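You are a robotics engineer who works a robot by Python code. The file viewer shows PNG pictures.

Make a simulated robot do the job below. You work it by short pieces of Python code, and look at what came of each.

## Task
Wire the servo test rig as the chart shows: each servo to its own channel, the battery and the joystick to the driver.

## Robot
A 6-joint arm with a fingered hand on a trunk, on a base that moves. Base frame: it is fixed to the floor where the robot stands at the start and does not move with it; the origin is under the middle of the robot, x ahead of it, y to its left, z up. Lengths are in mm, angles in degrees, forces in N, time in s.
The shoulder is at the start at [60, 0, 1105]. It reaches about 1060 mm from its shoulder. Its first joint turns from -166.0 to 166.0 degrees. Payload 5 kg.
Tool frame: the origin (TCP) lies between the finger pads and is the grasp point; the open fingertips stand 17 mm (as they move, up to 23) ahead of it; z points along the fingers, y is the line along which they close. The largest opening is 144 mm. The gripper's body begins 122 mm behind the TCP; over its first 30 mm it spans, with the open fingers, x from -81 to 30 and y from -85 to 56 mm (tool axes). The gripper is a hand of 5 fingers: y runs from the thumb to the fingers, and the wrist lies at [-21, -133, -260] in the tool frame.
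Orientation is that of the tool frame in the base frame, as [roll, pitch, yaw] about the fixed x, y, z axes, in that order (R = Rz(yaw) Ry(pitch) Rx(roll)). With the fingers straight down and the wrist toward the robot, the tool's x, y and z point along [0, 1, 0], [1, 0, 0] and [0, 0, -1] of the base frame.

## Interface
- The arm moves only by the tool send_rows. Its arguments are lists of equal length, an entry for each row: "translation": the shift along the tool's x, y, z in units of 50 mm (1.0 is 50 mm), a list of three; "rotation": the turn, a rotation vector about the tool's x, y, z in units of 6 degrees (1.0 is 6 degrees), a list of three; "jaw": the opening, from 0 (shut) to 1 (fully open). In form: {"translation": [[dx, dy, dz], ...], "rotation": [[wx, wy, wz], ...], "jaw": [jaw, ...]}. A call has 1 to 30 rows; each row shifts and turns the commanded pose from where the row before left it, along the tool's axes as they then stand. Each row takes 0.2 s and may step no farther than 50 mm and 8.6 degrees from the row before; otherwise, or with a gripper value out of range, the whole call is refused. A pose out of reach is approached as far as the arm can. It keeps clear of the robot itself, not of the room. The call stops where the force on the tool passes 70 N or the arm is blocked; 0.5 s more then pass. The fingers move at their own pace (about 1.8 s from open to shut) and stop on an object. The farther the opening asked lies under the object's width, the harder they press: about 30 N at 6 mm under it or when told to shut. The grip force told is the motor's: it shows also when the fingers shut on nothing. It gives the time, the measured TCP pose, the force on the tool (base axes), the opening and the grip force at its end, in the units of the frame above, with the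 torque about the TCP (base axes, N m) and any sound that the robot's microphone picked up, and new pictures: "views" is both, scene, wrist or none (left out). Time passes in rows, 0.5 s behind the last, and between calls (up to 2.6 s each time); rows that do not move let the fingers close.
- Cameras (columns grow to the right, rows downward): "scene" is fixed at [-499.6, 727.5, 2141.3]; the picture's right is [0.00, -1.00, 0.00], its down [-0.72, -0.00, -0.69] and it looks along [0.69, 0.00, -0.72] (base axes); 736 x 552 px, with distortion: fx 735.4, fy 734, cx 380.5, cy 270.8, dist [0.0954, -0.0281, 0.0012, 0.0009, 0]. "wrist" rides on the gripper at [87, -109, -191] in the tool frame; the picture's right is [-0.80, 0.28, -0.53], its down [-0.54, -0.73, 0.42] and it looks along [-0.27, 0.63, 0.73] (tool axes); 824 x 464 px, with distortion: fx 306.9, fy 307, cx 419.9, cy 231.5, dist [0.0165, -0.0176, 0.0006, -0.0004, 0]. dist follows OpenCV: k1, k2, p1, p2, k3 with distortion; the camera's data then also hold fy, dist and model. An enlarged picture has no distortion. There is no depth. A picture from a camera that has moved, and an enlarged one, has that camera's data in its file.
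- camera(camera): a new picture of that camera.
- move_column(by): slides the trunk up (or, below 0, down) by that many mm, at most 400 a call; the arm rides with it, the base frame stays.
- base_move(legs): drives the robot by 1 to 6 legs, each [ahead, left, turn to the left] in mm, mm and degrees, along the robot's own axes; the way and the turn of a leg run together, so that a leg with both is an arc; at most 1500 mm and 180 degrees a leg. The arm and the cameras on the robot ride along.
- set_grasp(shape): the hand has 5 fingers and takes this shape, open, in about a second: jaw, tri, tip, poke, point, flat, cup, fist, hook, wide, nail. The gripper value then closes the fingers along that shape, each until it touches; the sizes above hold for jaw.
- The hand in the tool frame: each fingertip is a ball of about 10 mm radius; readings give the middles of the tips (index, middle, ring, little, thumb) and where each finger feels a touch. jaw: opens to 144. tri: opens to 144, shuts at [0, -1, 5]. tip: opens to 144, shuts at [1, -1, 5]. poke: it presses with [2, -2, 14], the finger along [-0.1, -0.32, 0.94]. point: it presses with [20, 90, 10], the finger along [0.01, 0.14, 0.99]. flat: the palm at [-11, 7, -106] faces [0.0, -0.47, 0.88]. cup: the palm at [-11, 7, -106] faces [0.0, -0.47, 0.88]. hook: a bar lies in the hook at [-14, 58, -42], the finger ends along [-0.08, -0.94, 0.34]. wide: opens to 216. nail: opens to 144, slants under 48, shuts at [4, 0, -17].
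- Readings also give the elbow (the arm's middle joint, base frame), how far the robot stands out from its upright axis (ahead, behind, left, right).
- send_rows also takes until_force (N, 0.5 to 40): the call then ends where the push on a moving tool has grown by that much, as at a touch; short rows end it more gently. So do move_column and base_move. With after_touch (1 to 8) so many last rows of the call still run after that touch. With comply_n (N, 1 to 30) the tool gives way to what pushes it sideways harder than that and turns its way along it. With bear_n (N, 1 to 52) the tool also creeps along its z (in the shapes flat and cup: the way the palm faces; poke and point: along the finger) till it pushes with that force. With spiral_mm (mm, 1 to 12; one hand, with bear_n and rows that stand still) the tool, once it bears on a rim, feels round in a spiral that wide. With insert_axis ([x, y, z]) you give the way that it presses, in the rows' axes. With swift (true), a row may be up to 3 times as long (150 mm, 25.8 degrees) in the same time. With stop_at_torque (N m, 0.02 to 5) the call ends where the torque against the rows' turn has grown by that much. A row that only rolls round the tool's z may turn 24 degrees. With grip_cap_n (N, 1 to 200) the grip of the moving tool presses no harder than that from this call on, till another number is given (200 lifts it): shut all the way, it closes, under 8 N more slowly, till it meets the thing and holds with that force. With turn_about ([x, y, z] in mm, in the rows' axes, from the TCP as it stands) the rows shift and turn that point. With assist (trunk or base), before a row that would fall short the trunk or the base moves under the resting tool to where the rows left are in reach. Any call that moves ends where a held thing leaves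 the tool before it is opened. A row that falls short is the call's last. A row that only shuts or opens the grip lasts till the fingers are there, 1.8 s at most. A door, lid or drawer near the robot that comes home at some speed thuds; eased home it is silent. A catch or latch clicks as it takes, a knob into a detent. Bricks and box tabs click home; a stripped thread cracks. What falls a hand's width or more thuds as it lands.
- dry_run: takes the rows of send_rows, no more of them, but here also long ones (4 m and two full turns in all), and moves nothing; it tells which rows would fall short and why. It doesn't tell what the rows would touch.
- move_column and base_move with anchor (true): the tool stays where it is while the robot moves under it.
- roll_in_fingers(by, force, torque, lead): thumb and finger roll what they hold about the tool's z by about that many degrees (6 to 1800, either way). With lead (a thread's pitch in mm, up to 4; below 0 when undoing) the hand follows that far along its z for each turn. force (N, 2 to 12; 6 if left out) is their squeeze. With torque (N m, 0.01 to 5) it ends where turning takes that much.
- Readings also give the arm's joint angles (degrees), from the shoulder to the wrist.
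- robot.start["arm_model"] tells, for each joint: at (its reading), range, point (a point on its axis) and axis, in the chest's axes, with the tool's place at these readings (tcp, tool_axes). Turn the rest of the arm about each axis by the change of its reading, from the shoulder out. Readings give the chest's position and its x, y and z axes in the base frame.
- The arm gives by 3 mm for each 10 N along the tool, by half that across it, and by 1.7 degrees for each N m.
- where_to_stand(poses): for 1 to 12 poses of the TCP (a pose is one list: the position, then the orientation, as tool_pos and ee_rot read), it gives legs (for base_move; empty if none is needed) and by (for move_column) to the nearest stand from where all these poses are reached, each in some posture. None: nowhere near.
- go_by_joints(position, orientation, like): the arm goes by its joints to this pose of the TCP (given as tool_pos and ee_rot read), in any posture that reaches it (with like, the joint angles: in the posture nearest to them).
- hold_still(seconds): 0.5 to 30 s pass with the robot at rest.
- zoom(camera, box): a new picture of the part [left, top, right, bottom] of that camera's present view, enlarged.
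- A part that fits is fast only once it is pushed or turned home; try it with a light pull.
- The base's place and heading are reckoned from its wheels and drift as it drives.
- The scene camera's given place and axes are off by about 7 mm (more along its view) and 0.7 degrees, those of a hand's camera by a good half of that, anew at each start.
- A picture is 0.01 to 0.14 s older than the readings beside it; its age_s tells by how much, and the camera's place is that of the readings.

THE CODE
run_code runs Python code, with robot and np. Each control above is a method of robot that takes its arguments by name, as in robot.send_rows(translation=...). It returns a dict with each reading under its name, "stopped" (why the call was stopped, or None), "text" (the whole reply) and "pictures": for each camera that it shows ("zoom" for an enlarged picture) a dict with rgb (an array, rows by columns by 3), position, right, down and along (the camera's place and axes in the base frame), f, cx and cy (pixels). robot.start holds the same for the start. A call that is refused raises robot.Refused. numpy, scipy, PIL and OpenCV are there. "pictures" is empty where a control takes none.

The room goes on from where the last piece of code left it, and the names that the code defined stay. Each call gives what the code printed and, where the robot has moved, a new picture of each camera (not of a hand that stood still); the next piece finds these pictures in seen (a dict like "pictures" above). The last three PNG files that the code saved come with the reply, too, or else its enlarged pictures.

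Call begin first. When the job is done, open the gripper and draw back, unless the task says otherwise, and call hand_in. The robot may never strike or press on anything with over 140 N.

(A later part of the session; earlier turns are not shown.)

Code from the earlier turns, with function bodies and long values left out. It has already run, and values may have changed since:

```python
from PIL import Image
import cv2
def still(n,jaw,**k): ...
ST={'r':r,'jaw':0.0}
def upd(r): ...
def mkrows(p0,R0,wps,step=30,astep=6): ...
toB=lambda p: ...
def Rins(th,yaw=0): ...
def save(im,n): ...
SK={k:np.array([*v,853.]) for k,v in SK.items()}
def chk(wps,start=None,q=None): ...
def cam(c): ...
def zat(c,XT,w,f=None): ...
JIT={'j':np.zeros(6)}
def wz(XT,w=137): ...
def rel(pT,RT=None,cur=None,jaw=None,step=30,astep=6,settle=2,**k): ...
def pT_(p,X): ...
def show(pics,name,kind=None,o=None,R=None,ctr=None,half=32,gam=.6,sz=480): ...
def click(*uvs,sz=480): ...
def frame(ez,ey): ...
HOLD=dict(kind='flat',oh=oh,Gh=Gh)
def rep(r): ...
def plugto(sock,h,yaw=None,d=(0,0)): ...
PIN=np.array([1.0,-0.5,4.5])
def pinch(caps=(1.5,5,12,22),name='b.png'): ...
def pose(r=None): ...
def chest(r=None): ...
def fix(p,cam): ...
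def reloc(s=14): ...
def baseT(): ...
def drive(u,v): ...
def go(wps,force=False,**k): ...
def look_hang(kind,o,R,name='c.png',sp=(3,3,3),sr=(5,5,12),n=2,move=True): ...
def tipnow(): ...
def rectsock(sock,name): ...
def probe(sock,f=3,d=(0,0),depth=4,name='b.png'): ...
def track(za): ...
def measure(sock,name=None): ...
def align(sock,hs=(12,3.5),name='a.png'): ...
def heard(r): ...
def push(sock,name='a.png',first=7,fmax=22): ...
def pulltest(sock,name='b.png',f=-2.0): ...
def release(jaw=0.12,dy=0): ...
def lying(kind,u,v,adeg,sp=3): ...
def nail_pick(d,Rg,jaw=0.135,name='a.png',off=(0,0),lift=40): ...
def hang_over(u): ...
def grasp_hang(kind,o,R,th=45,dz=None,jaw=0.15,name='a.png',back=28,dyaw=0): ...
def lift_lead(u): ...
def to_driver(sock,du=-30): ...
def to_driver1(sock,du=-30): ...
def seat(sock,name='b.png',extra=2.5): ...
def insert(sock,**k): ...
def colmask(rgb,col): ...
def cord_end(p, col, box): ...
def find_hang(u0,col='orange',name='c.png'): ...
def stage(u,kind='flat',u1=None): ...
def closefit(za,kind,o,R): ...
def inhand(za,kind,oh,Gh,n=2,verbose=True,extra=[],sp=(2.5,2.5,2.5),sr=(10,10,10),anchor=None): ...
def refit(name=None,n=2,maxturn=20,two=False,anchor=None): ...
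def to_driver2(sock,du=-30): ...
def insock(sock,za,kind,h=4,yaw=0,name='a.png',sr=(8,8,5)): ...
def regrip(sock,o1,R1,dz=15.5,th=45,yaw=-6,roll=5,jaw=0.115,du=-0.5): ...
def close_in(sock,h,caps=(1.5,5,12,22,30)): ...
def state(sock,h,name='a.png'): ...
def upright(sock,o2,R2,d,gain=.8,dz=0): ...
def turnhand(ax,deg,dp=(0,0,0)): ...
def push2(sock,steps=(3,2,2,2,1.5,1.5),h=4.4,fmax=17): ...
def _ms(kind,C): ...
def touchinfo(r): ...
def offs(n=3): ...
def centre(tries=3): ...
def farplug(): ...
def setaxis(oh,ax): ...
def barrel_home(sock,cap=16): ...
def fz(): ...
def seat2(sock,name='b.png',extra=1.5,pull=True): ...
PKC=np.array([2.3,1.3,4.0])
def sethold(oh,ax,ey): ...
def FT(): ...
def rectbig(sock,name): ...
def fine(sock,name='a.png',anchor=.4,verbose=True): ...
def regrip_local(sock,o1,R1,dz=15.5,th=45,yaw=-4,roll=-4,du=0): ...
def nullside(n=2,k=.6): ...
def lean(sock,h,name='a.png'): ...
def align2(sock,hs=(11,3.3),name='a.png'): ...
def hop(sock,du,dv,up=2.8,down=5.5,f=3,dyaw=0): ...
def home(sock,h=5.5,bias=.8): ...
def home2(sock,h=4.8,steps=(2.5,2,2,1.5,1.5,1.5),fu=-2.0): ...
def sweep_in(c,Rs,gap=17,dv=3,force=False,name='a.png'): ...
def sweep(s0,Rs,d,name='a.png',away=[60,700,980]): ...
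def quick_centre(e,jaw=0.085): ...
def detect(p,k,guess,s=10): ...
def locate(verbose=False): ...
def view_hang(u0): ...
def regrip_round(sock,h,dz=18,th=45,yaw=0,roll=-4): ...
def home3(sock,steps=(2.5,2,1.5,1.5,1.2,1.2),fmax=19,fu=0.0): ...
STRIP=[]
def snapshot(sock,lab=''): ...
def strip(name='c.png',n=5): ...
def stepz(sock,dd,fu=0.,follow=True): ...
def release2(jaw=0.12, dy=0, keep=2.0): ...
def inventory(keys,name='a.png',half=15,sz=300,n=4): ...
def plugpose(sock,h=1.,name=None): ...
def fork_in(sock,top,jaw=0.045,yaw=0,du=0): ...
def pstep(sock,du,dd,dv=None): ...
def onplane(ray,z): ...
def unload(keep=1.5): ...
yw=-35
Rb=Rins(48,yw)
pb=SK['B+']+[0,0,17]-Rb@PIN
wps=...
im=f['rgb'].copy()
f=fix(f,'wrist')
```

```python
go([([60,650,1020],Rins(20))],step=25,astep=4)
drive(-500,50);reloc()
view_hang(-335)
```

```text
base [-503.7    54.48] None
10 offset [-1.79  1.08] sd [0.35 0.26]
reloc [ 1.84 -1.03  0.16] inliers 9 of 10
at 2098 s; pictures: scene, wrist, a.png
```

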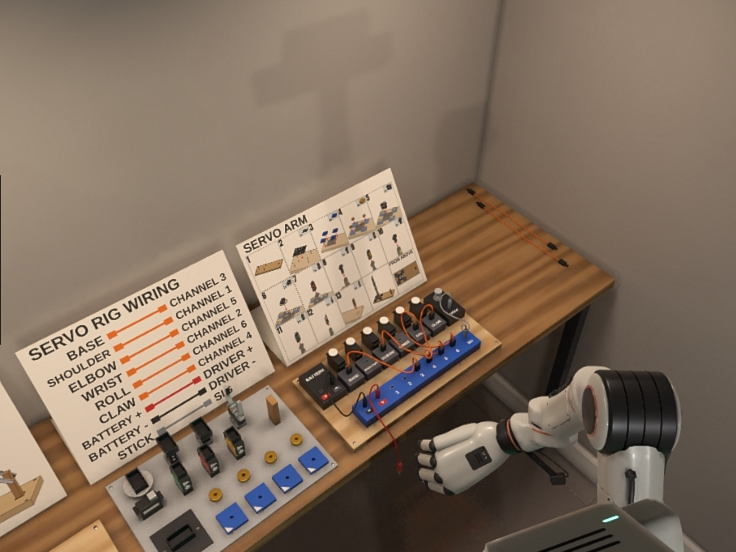

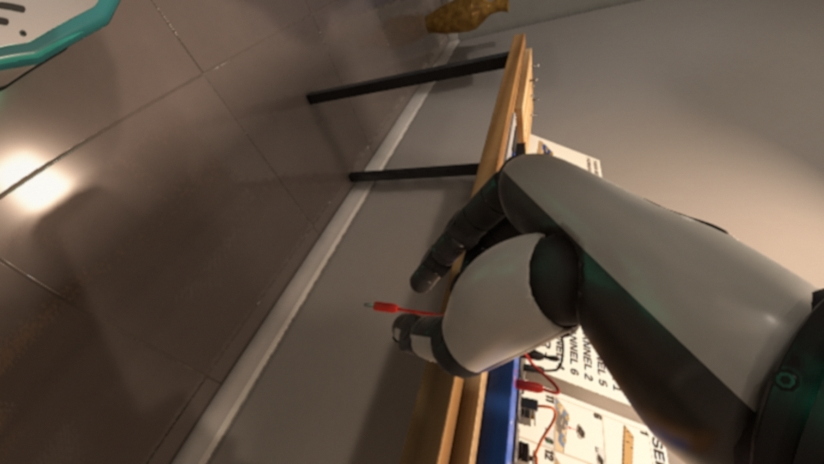

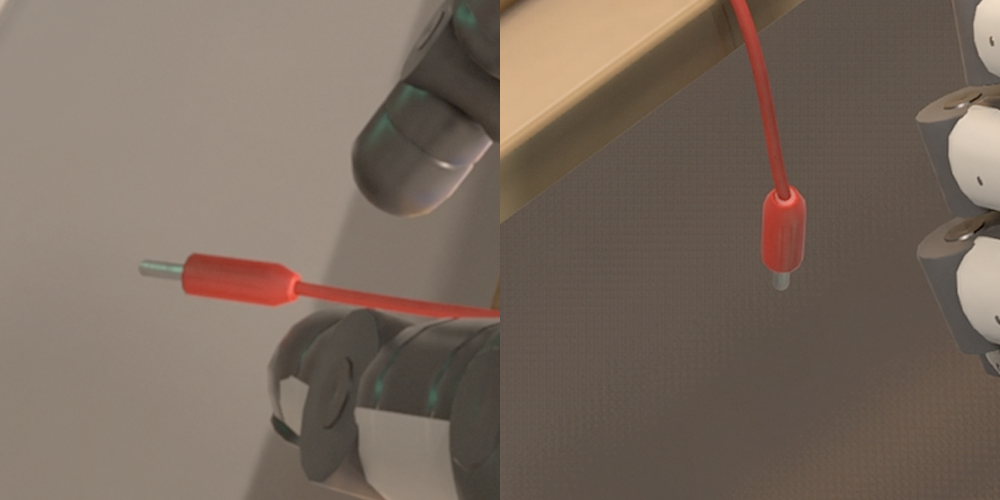

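```python
o,R,s=look_hang('barrel',np.array([-326.7,666,724]),frame([0,0,-1],[-1,0,0]),sp=(2,2,2),sr=(6,6,.5),n=2)
Rh=frame(R[:,2],[-1,0,0]);th=49-np.degrees(np.arcsin(Rh[1,2]));print(th)
grasp_hang('barrel',o,Rh,th=float(np.clip(th,46,50)),dz=15.5,jaw=0.15);rep(ST['r'])
ST['jaw']=0;r=upd(still(3,0,grip_cap_n=1.5));touchinfo(r)
e=offs();print('offset',e)
if abs(e)>2.0: quick_centre(e);print('offset',offs())
```

```text
hang [-326.59  666.34  723.18] score 0.94 each [0.99, 0.9] axis [ 0. -0. -1.] yaw -1.4
49.250931885642125
pinch point in plug frame [  0.38  -0.2  -18.26] score 0.97 scale 1.002
{'contact_force': [0.0, -0.1, 0.2], 'touch': None, 'width': 19.6, 'gripper_force': 0.1} [] None
w 6.5 F 1.5 idx [ 0.8 12.9  5.9] th [  0.1 -16.2   4.1] contact-tip (plug axes) [ 1.05 -9.   -0.77] [-1.49 10.9  -0.04]
offset 0.3629180228059193
at 2108 s; pictures: scene, wrist, c.png, a.png
```

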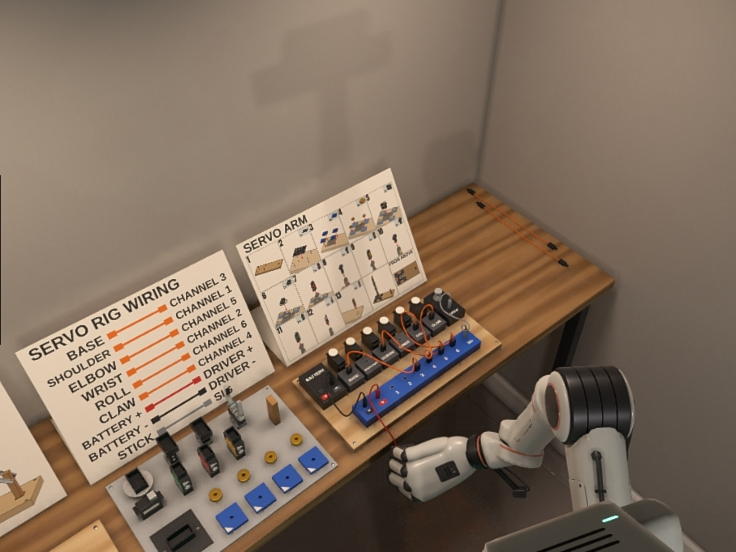

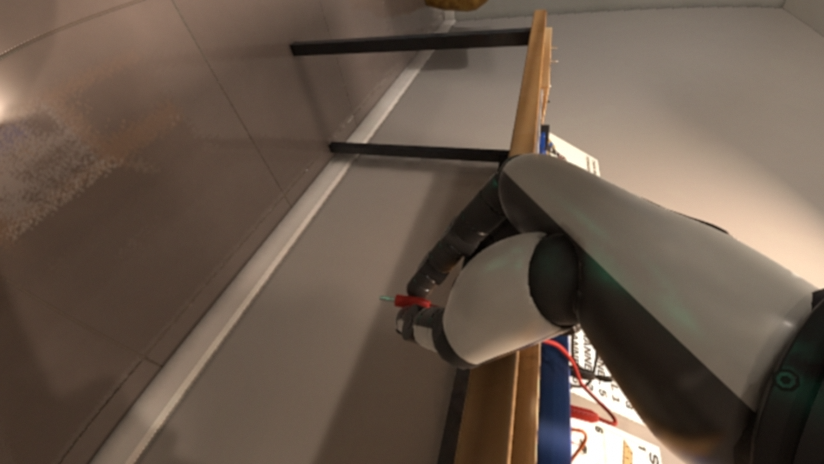

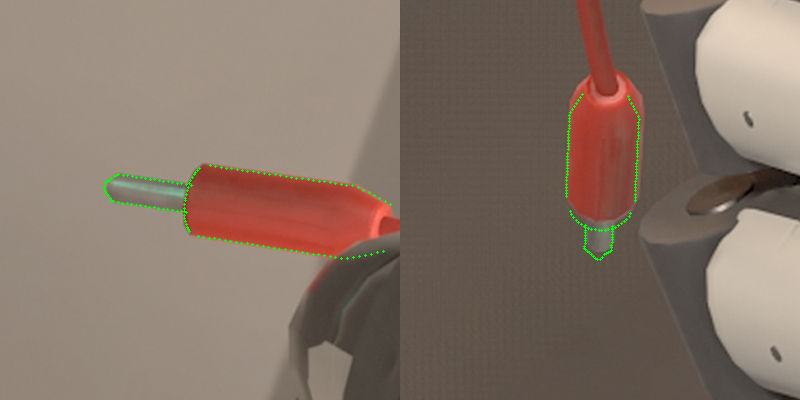

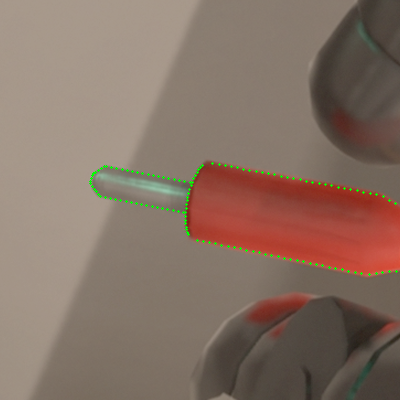

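```python
pinch(caps=(4,9));p,R=ST['cur'];print(offs())
wps=[(p+[0,-9,22],R),([-326,645,830],Rins(48)),([-328,645,900],Rins(47)),([-332,670,965],Rins(46))]
for w in wps:
    go([w],step=7,astep=3,settle=0,until_force=5);touchinfo(ST['r'])
refit('b.png',n=1)
c=np.array([-330,730,920.]);show([zat('scene',c,160)],'a.png',ctr=c,half=130,sz=600)
```

```text
4 4.5 4.3 [[0.2, 3.8, 4.8], None, None, None, [0.5, -6.0, 5.1]]
9 5.7 9.0 [[1.0, 3.9, 5.5], None, None, None, [0.5, -5.2, 5.1]]
score 0.94 scale 1.002 shoulder [12.07 -2.03 14.59] axis [ 0.75 -0.09  0.65] theta 49.0 ey [0.07 1.   0.06] pinch in plug [ -0.04   0.35 -14.9 ]
0.2613821119601793
w 5.5 F 9.2 idx [ 2.3 11.3  6. ] th [ -0.2 -14.6   3.6] contact-tip (plug axes) [-0.02 -7.92 -0.99] [-0.3   8.59  0.55]
w 5.5 F 9.4 idx [ 2.3 11.3  6. ] th [ -0.2 -14.6   3.6] contact-tip (plug axes) [-0.59 -6.93 -1.12] [-0.36  8.96  1.36]
w 5.5 F 8.8 idx [ 2.3 11.3  6. ] th [ -0.2 -14.6   3.6] contact-tip (plug axes) [ 0.13 -7.74 -1.14] [-0.36  9.06  1.36]
w 5.5 F 8.9 idx [ 2.3 11.3  6. ] th [ -0.2 -14.6   3.6] contact-tip (plug axes) [ 0.01 -7.16 -1.48] [0.45 9.02 0.92]
score 0.99 scale 1.001 shoulder [12.29 -1.91 14.46] axis [ 0.75 -0.08  0.65] theta 49.2 ey [0.06 1.   0.05] pinch in plug [  0.18   0.38 -15.11]
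  turned 0.8 since last sockets 12
at 2122 s; pictures: scene, wrist, b.png, a.png
```

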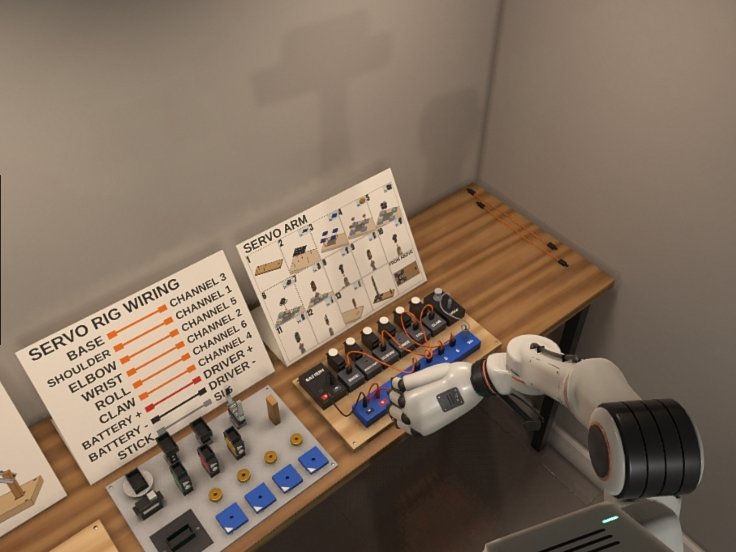

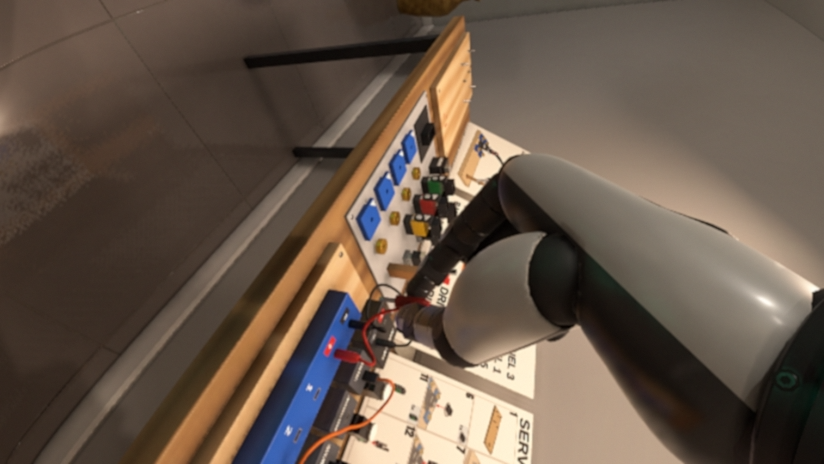

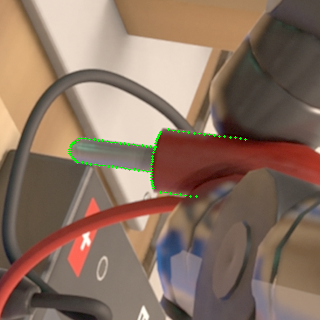

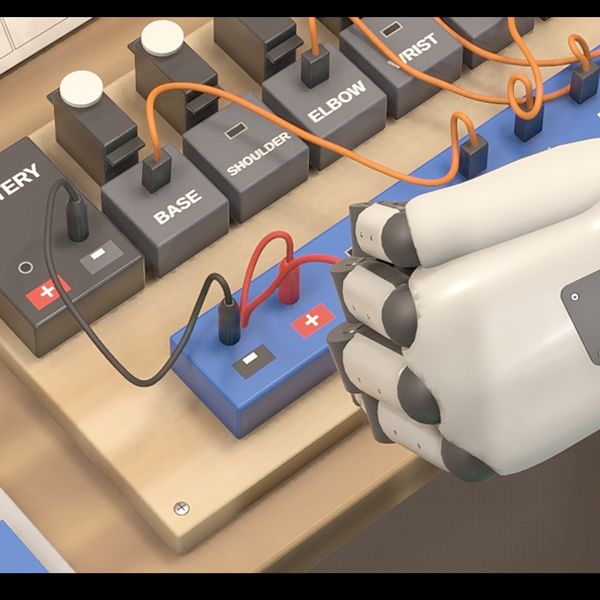

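```python
sock='B+';HOLD['yaw']=-35
pt,Rt=plugto(sock,55)
wps=[([-340,735,1025],Rins(46,-12)),(pt+[5,-28,70],Rt),(pt,Rt)]
print(chk(wps))
for w in wps:
    go([w],step=8,astep=2.5,settle=0,until_force=5);touchinfo(ST['r'])
upd(still(2,0));measure(sock,'b.png')
c=SK[sock]+[15,-25,25];show([wz(c,330),zat('scene',c,140)],'a.png',ctr=c,half=85,sz=600)
```

```text
{'ok': True, 'margin': 32, 'jump': 10, 'err': np.float64(0.0), 'umax': -210, 'q6min': 25, 'q': array([-30.,  29.,   0., 107., -44., -28., -14.])}
w 5.6 F 9.1 idx [ 2.3 11.3  6. ] th [  1.  -13.2   3.9] contact-tip (plug axes) [-0.7  -7.66 -0.52] [-1.01  7.   -0.34]
w 5.2 F 9.5 idx [ 3.4 11.8  5.9] th [ -0.6 -14.2   3.7] contact-tip (plug axes) [-0.54 -7.09 -0.84] [0.71 8.82 1.21]
w 5.8 F 8.5 idx [ 2.3 11.4  5.3] th [ -0.6 -14.2   3.7] contact-tip (plug axes) [-0.11 -8.38 -0.71] [0.66 8.31 1.04]
  track score 0.99 shift [ 0.06  0.18 -0.09] turn 0.4
  n 5 tip-socket [ 1.27 -0.94 55.08] axis [ 0.01 -0.   -1.  ] twist -34.4
at 2134 s; pictures: scene, wrist, b.png, a.png
```

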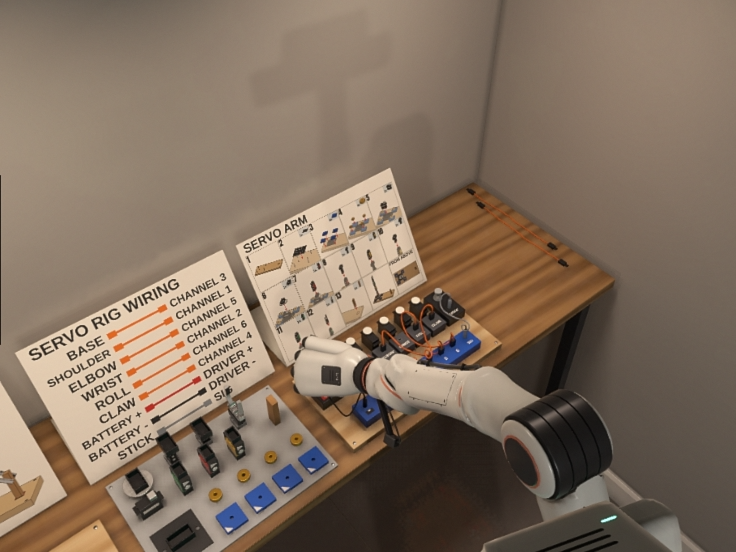

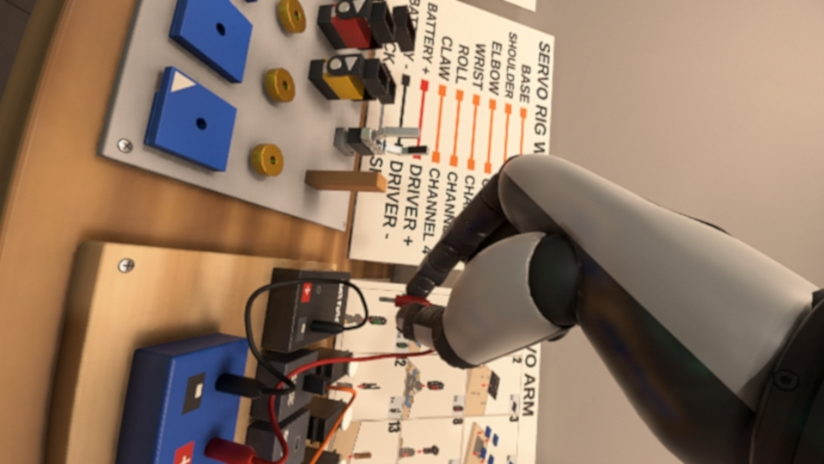

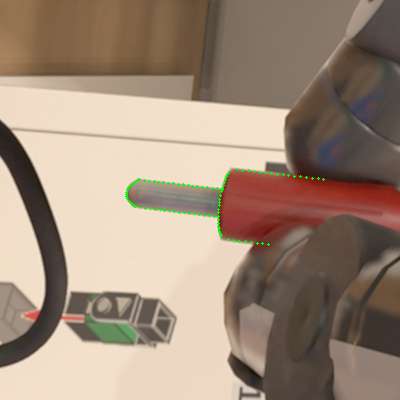

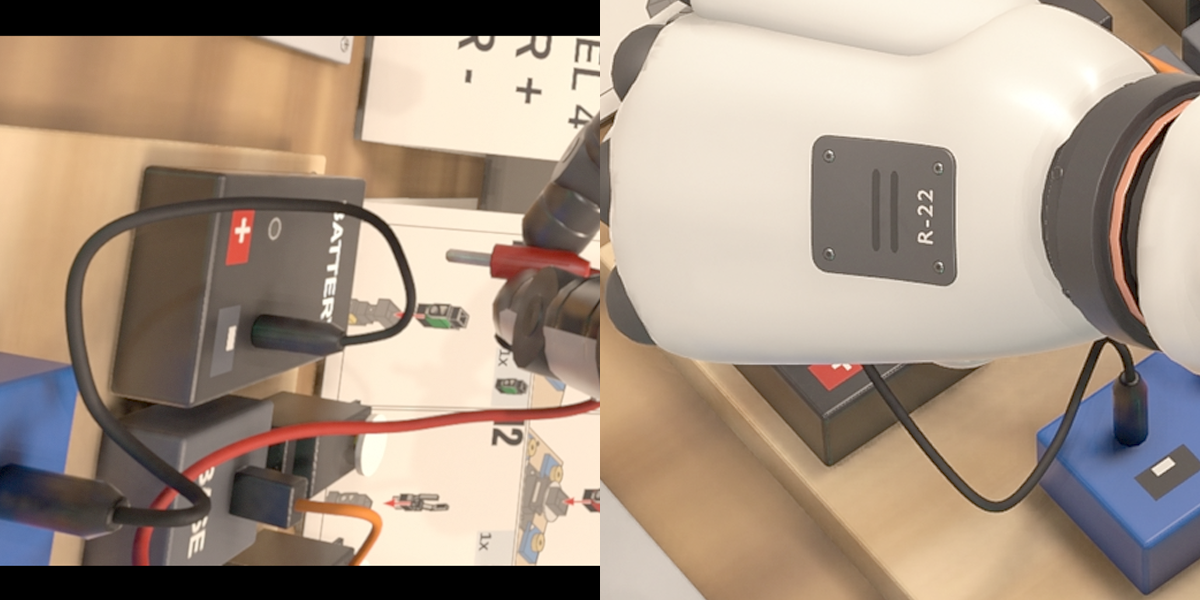

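```python
go([plugto(sock,28)],step=5,astep=2,settle=2,until_force=3);measure(sock,'b.png');touchinfo(ST['r'])
go([plugto(sock,12)],step=3,astep=2,settle=2,until_force=3);measure(sock,'c.png');touchinfo(ST['r']);print(FT())
c=SK[sock]+[10,-10,20];show([wz(c,260)],'a.png',ctr=c,half=60,sz=600)
```

```text
track score 0.93 shift [-0.    0.03 -0.02] turn 0.2
  n 4 tip-socket [-0.46  0.2  27.39] axis [ 0. -0. -1.] twist -35.0
w 5.8 F 9.3 idx [ 2.3 11.4  5.3] th [ -0.6 -14.2   3.7] contact-tip (plug axes) [-0.98 -6.96 -0.39] [0.25 7.87 1.61]
  track score 0.89 shift [ 0.05  0.08 -0.03] turn 0.5
  n 2 tip-socket [-0.09  0.23 11.99] axis [-0.01  0.   -1.  ] twist -35.0
w 6.1 F 9.1 idx [ 2.3 11.4  5.3] th [ -0.6 -14.2   3.7] contact-tip (plug axes) [ 0.8  -8.27 -0.56] [0.11 7.76 1.67]
[ 0.55  0.03 -0.44]
at 2138 s; pictures: scene, wrist, b.png, c.png, a.png
```

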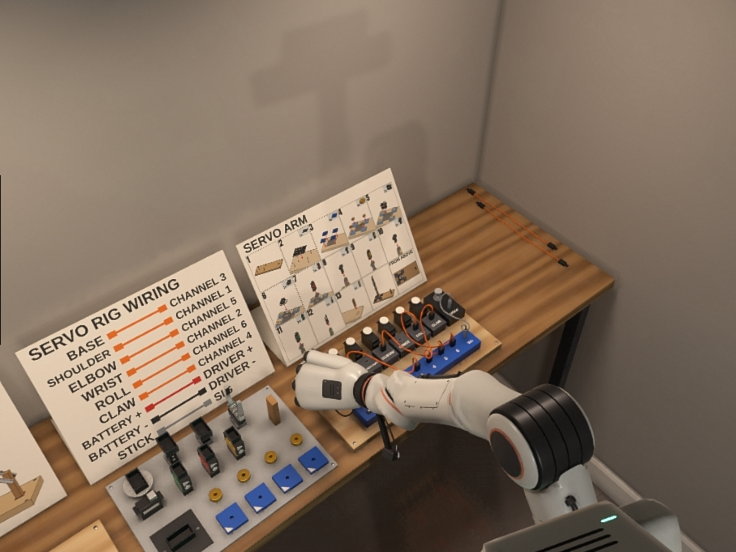

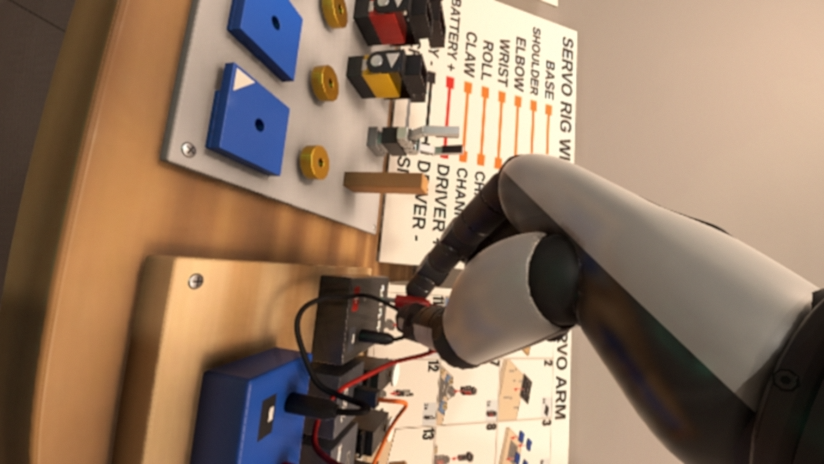

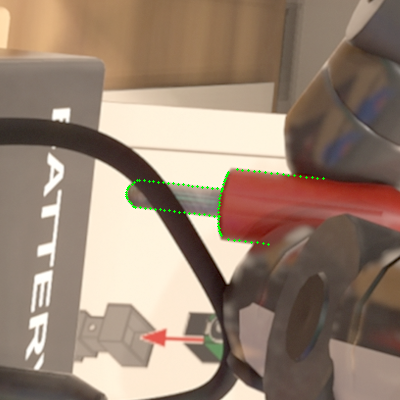

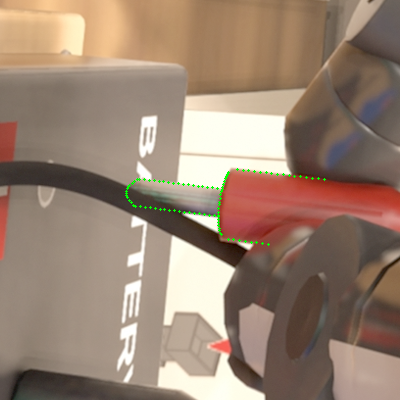

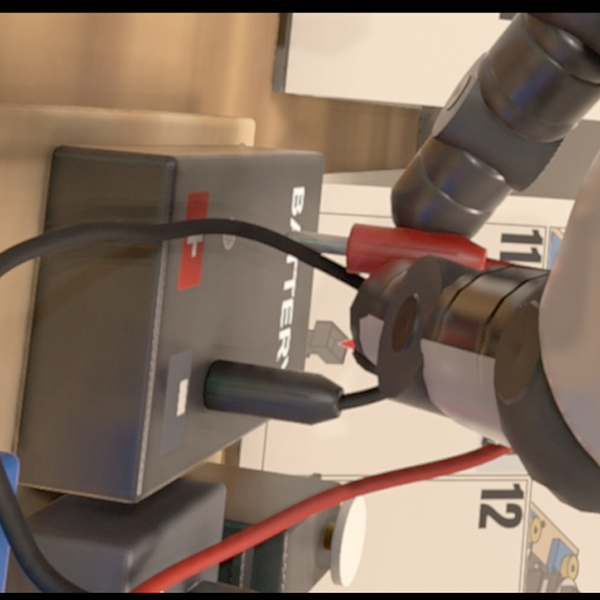

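```python
p,R=ST['cur'];e=SK[sock]+[0,0,3.5]-tipnow();print(e)
r=rel(p+e,R,step=2,settle=2,until_force=2.5);rep(r);c0=ST['cur']
p,R=locate();print(JIT['n'],'located vs commanded',p-c0[0],'tip',tipnow()-SK[sock])
rectsock(sock,'b.png')
c=SK[sock]+[10,-10,20];show([wz(c,260)],'a.png',ctr=c,half=60,sz=600)
```

```text
[ 0.09 -0.23 -8.49]
{'contact_force': [0.1, -0.1, 0.3], 'touch': [[0.6, 3.9, 5.3], None, None, None, [1.6, -6.0, 5.1]], 'width': 6.1, 'gripper_force': 8.9} [] None
2 located vs commanded [-0.21 -0.19  0.42] tip [-0.2  -0.21  3.92]
at 2139 s; pictures: scene, wrist, b.png, a.png
```

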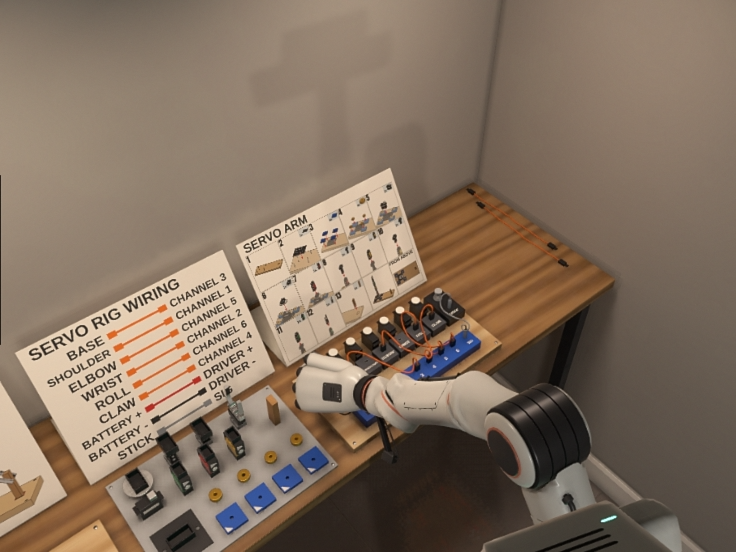

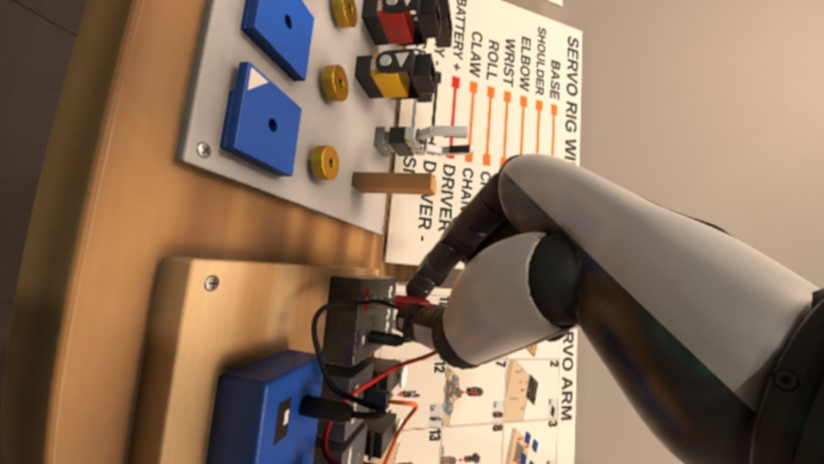

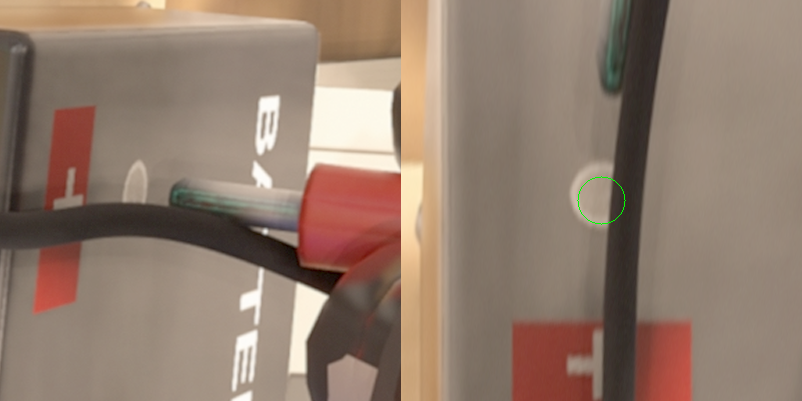

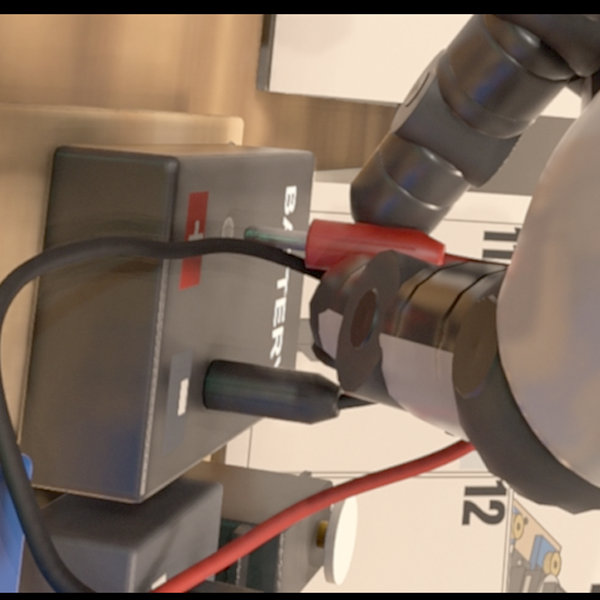

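```python
probe('B+',f=3,depth=7);touchinfo(ST['r'])
c=SK[sock]+[10,-10,20];show([wz(c,260)],'a.png',ctr=c,half=45,sz=600)
```

```text
STOP stopped in row 13: the force on the tool changed by as much as was asked; the commanded pose now lies on the row's line, as far along as the tool got
{'contact_force': [-0.5, 1.2, 2.5], 'touch': [[0.6, 3.9, 4.2], None, None, None, [1.2, -5.1, 4.3]], 'width': 6.1, 'gripper_force': 8.9} [] stopped in row 13: the force on the tool changed by as much as was asked; the commanded pose now lies on the row's line, as far along as the tool got
tip by hand pose [ 0.44  0.12 -5.59] 3
w 6.1 F 8.9 idx [ 2.3 11.4  5.3] th [ -0.6 -14.2   3.7] contact-tip (plug axes) [-0.27 -7.64 -1.4 ] [0.72 9.21 1.03]
at 2143 s; pictures: scene, wrist, b.png, a.png
```

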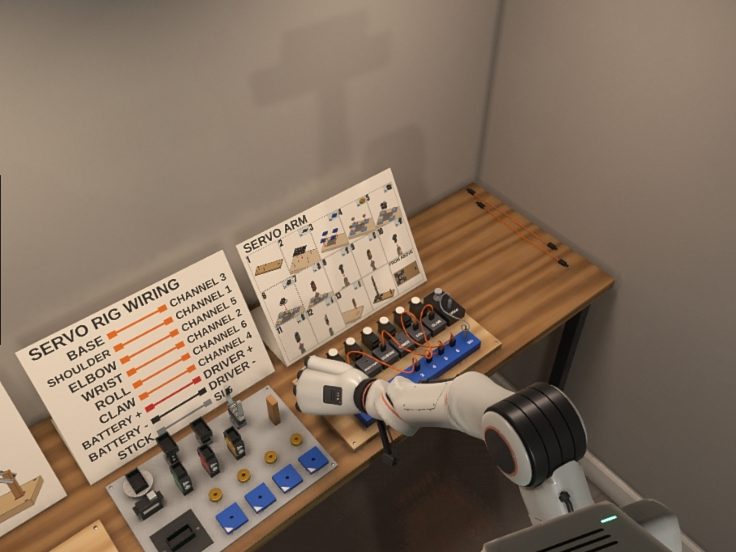

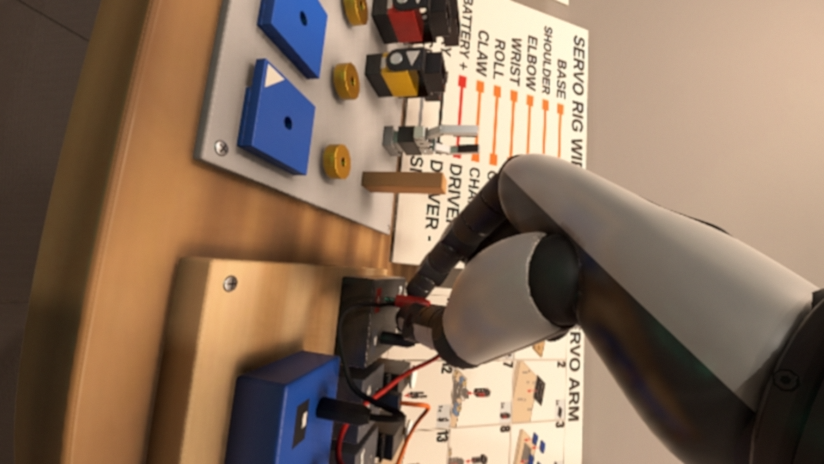

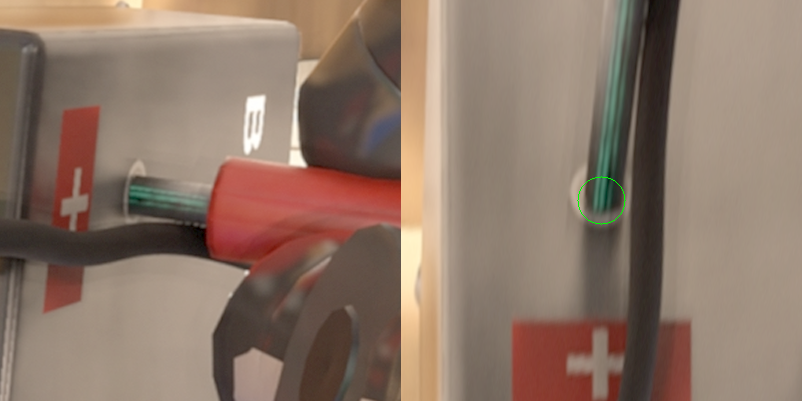

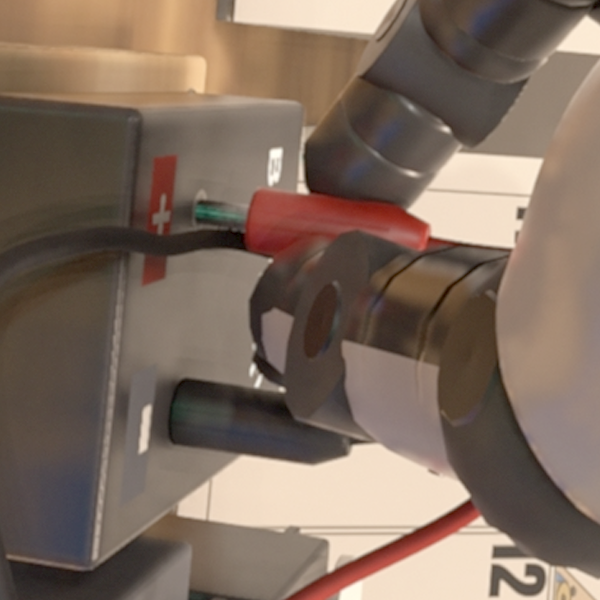

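```python
def snap2(sock,lab='',half=16):
    c=ST['cur'];locate();ST['cur']=c
    show([wz(SK[sock],137)],'c.png',ctr=SK[sock]+[0,0,6],half=half,sz=300);im=np.array(Image.open('c.png')).copy()
    cv2.putText(im,lab,(4,18),cv2.FONT_HERSHEY_SIMPLEX,.55,(255,255,0),1);STRIP.append(im)
STRIP.clear()
for dd in (2,2,1.5):
    p,R=ST['cur'];F=FT();r=rel(p+[float(np.clip(F[0]*.3,-.5,.5)),float(np.clip(F[1]*.3,-.5,.5)),-dd],R,step=.7,settle=3,until_force=4)
    if not ST.get('cur'): locate()
    print(FT());snap2('B+','%.1f N'%FT()[2])
    if FT()[2]>5: break
strip(n=3)
```

```text
[-0.24  0.1   2.92]
[-0.17 -0.2   3.16]
[-0.16 -0.1   4.24]
at 2147 s; pictures: scene, wrist, c.png
```

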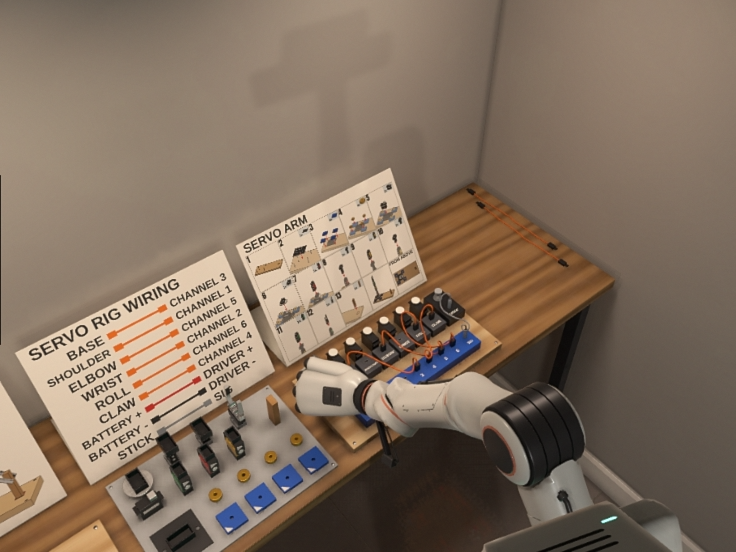

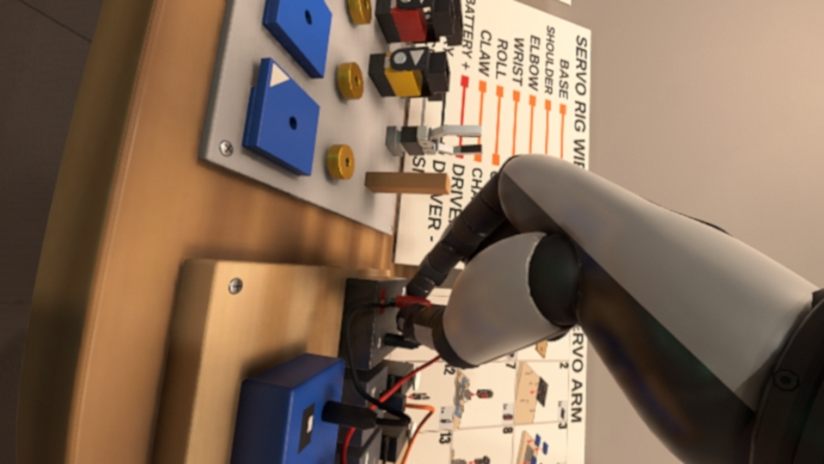

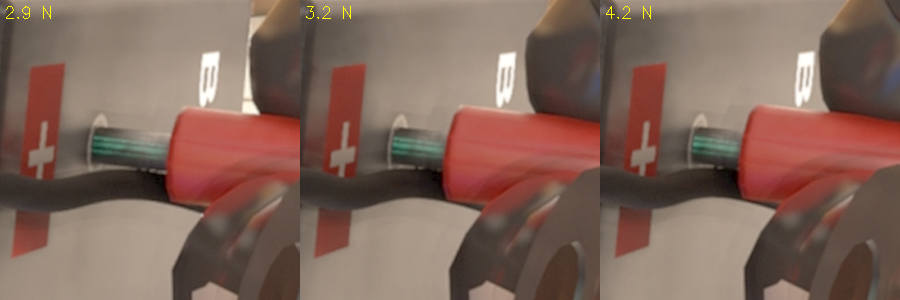

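```python
release2(jaw=0.11,keep=1.5)
p,R=locate(True)
c=SK[sock]+[10,-5,15];show([wz(c,240),zat('scene',c,100)],'a.png',ctr=c,half=50,sz=600)
```

```text
before opening [0.46 0.35 2.09]
{'contact_force': [-0.7, -0.1, 0.3], 'touch': None, 'width': 15.4, 'gripper_force': 0.1} [] None
locate 3 [-414.82  809.55  959.46] reading [-415.42  811.41  958.1 ]
at 2156 s; pictures: scene, wrist, a.png
```

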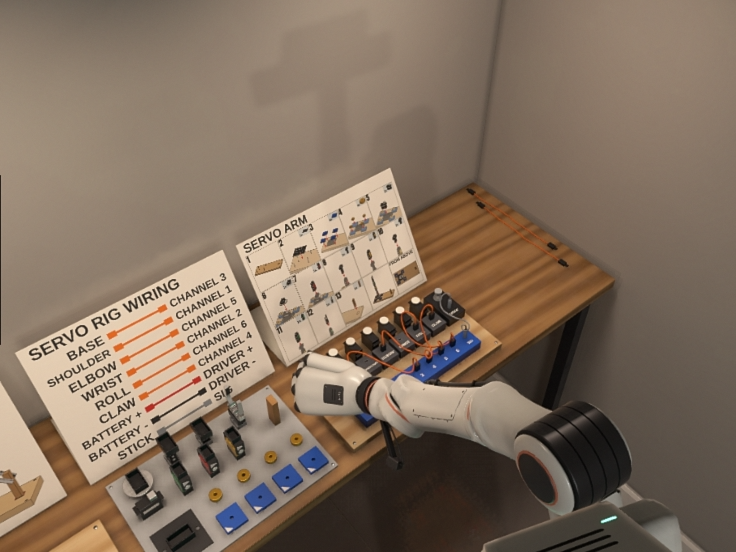

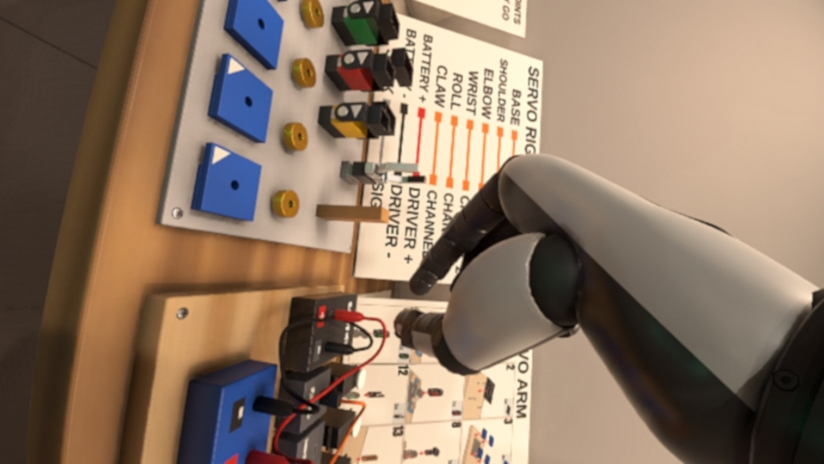

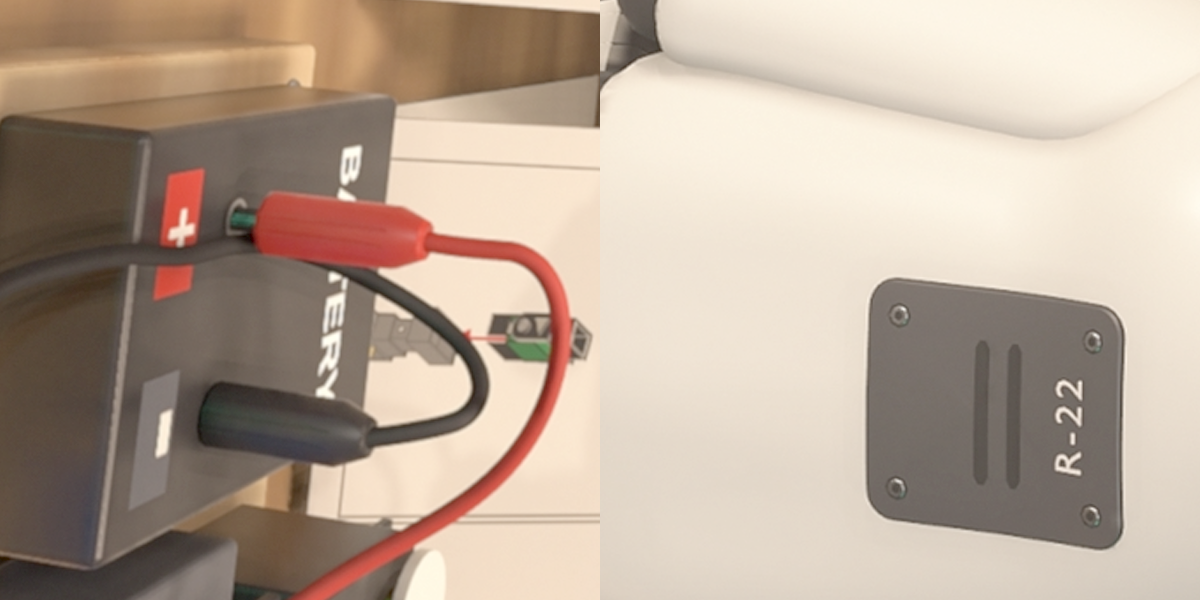

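```python
go([([-400,740,990],Rins(45,-20)),([-380,690,975],Rins(45,-5))],step=14,astep=3)
upd(robot.set_grasp(shape='poke'));upd(still(2,0.115));ST['jaw']=0.115
p,R=locate(True);print(PKC,ST['r']['fingertips'])
c=SK[sock]+[10,-25,10];show([wz(c,200),zat('scene',c,100)],'a.png',ctr=c,half=65,sz=600)
```

```text
locate 7 [-381.11  692.12  973.73] reading [-380.57  692.86  973.7 ]
[2.3 1.3 4. ] [[4.0, -2.0, 3.5], [-12.2, -4.4, -66.8], [-35.1, -9.5, -77.7], [-52.9, -12.1, -88.9], [7.3, -5.2, -59.3]]
at 2166 s; pictures: scene, wrist, a.png
```

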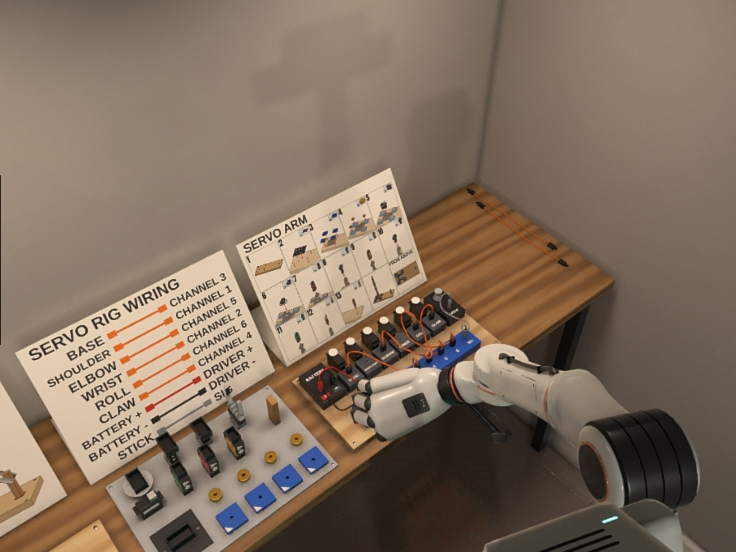

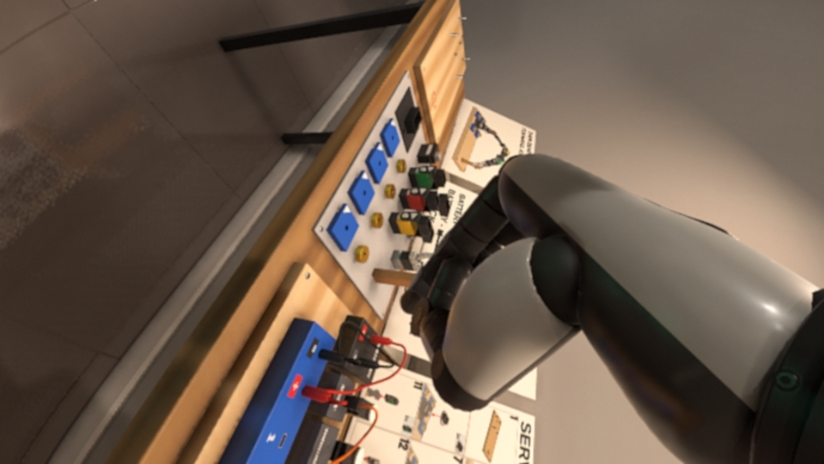

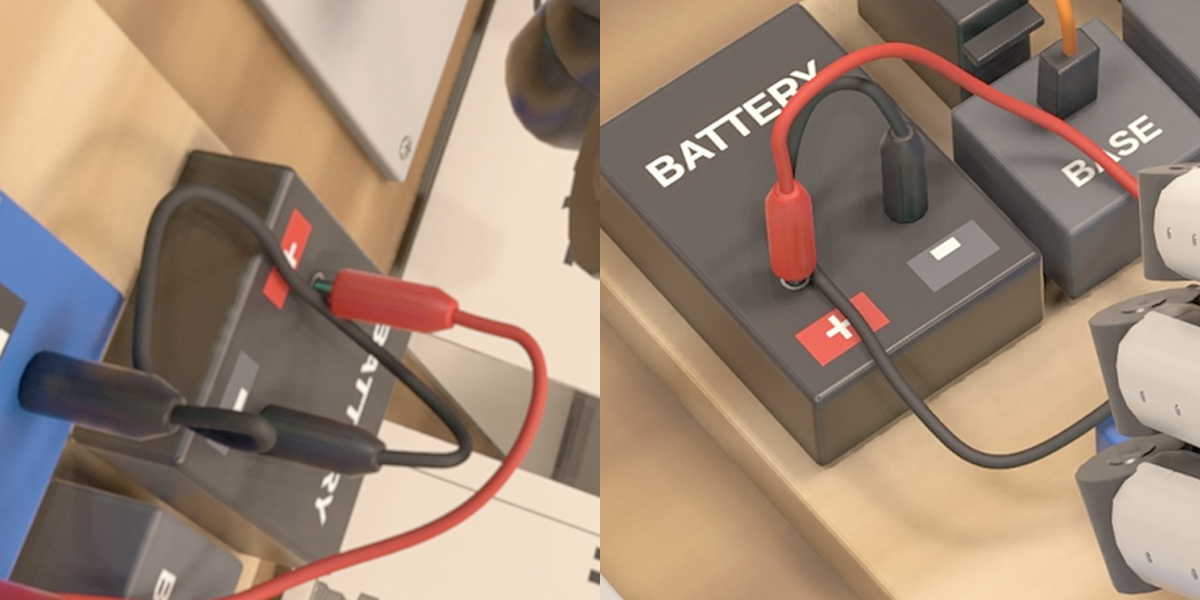

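```python
def cordpts(wpoly,spts,sz=600):
    wp=np.array(wpoly,float);W=np.vstack([np.linspace(wp[i],wp[i+1],12,endpoint=False) for i in range(len(wp)-1)]);out=[]
    for s_ in spts:
        res=[click(tuple(w),s_,sz=sz) for w in W];i=int(np.argmin([max(r[1]) for r in res]));out.append(res[i][0]);print(s_,res[i][0]-SK[sock],res[i][1],W[i].round())
    return out
wpoly=[(350,330),(312,303),(288,272),(265,232),(235,203),(200,190),(172,200),(155,235),(145,290),(142,350)]
_=cordpts(wpoly,[(820,278),(850,310),(880,358),(910,398),(945,438),(990,461),(1040,452),(1090,425)])
print('front edge',onplane(click((818,400),sz=600),865.5)-SK[sock],onplane(click((1040,257),sz=600),865.5)-SK[sock])
```

```text
(820, 278) [ 3.65 -4.35  1.23] [0.1, 0.1] [308. 298.]
(850, 310) [  3.36 -15.49   1.7 ] [0.06, 0.06] [292. 277.]
(880, 358) [  1.16 -29.12   1.24] [0.02, 0.02] [271. 242.]
(910, 398) [  0.33 -40.77   0.33] [0.02, 0.02] [248. 215.]
(945, 438) [  1.16 -51.8   -2.7 ] [0.01, 0.01] [212. 194.]
(990, 461) [  6.28 -60.75  -5.32] [0.26, 0.26] [172. 200.]
(1040, 452) [  8.75 -75.44  12.27] [0.04, 0.04] [218. 196.]
(1090, 425) [ 15.05 -84.79  27.07] [0.09, 0.09] [258. 225.]
front edge [-14.96 -28.63  -0.  ] [ 44.12 -29.3   -0.  ]
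at 2166 s; pictures: none, as the robot has not moved
```

```python
Rk=Rins(35,-5);s0=SK[sock]+[-17,-44,0]
go([(s0+[0,-20,55]-Rk@PKC,Rk)],step=12,astep=3);locate(True)
go([(s0-Rk@PKC,Rk)],step=5,until_force=2.5);locate(True)
STRIP.clear()
for du in (14,22,28):
    r=rel(s0+[du,0,0]-Rk@PKC,Rk,step=2.5,settle=2,until_force=2.5);print(FT())
    if r['stopped']: break
    c=SK[sock]+[8,-15,12];show([wz(c,200),zat('scene',c,100)],'c.png',ctr=c,half=42,sz=380);STRIP.append(np.array(Image.open('c.png')))
strip(n=1)
```

```text
locate 4 [-404.91  784.43  924.81] reading [-404.62  784.87  924.8 ]
locate 2 [-406.22  806.06  869.62] reading [-407.8   805.57  869.6 ]
[-0.47 -0.12  0.32]
[-0.75  0.01 -0.26]
[-1.24  0.5   0.08]
at 2176 s; pictures: scene, wrist, c.png
```

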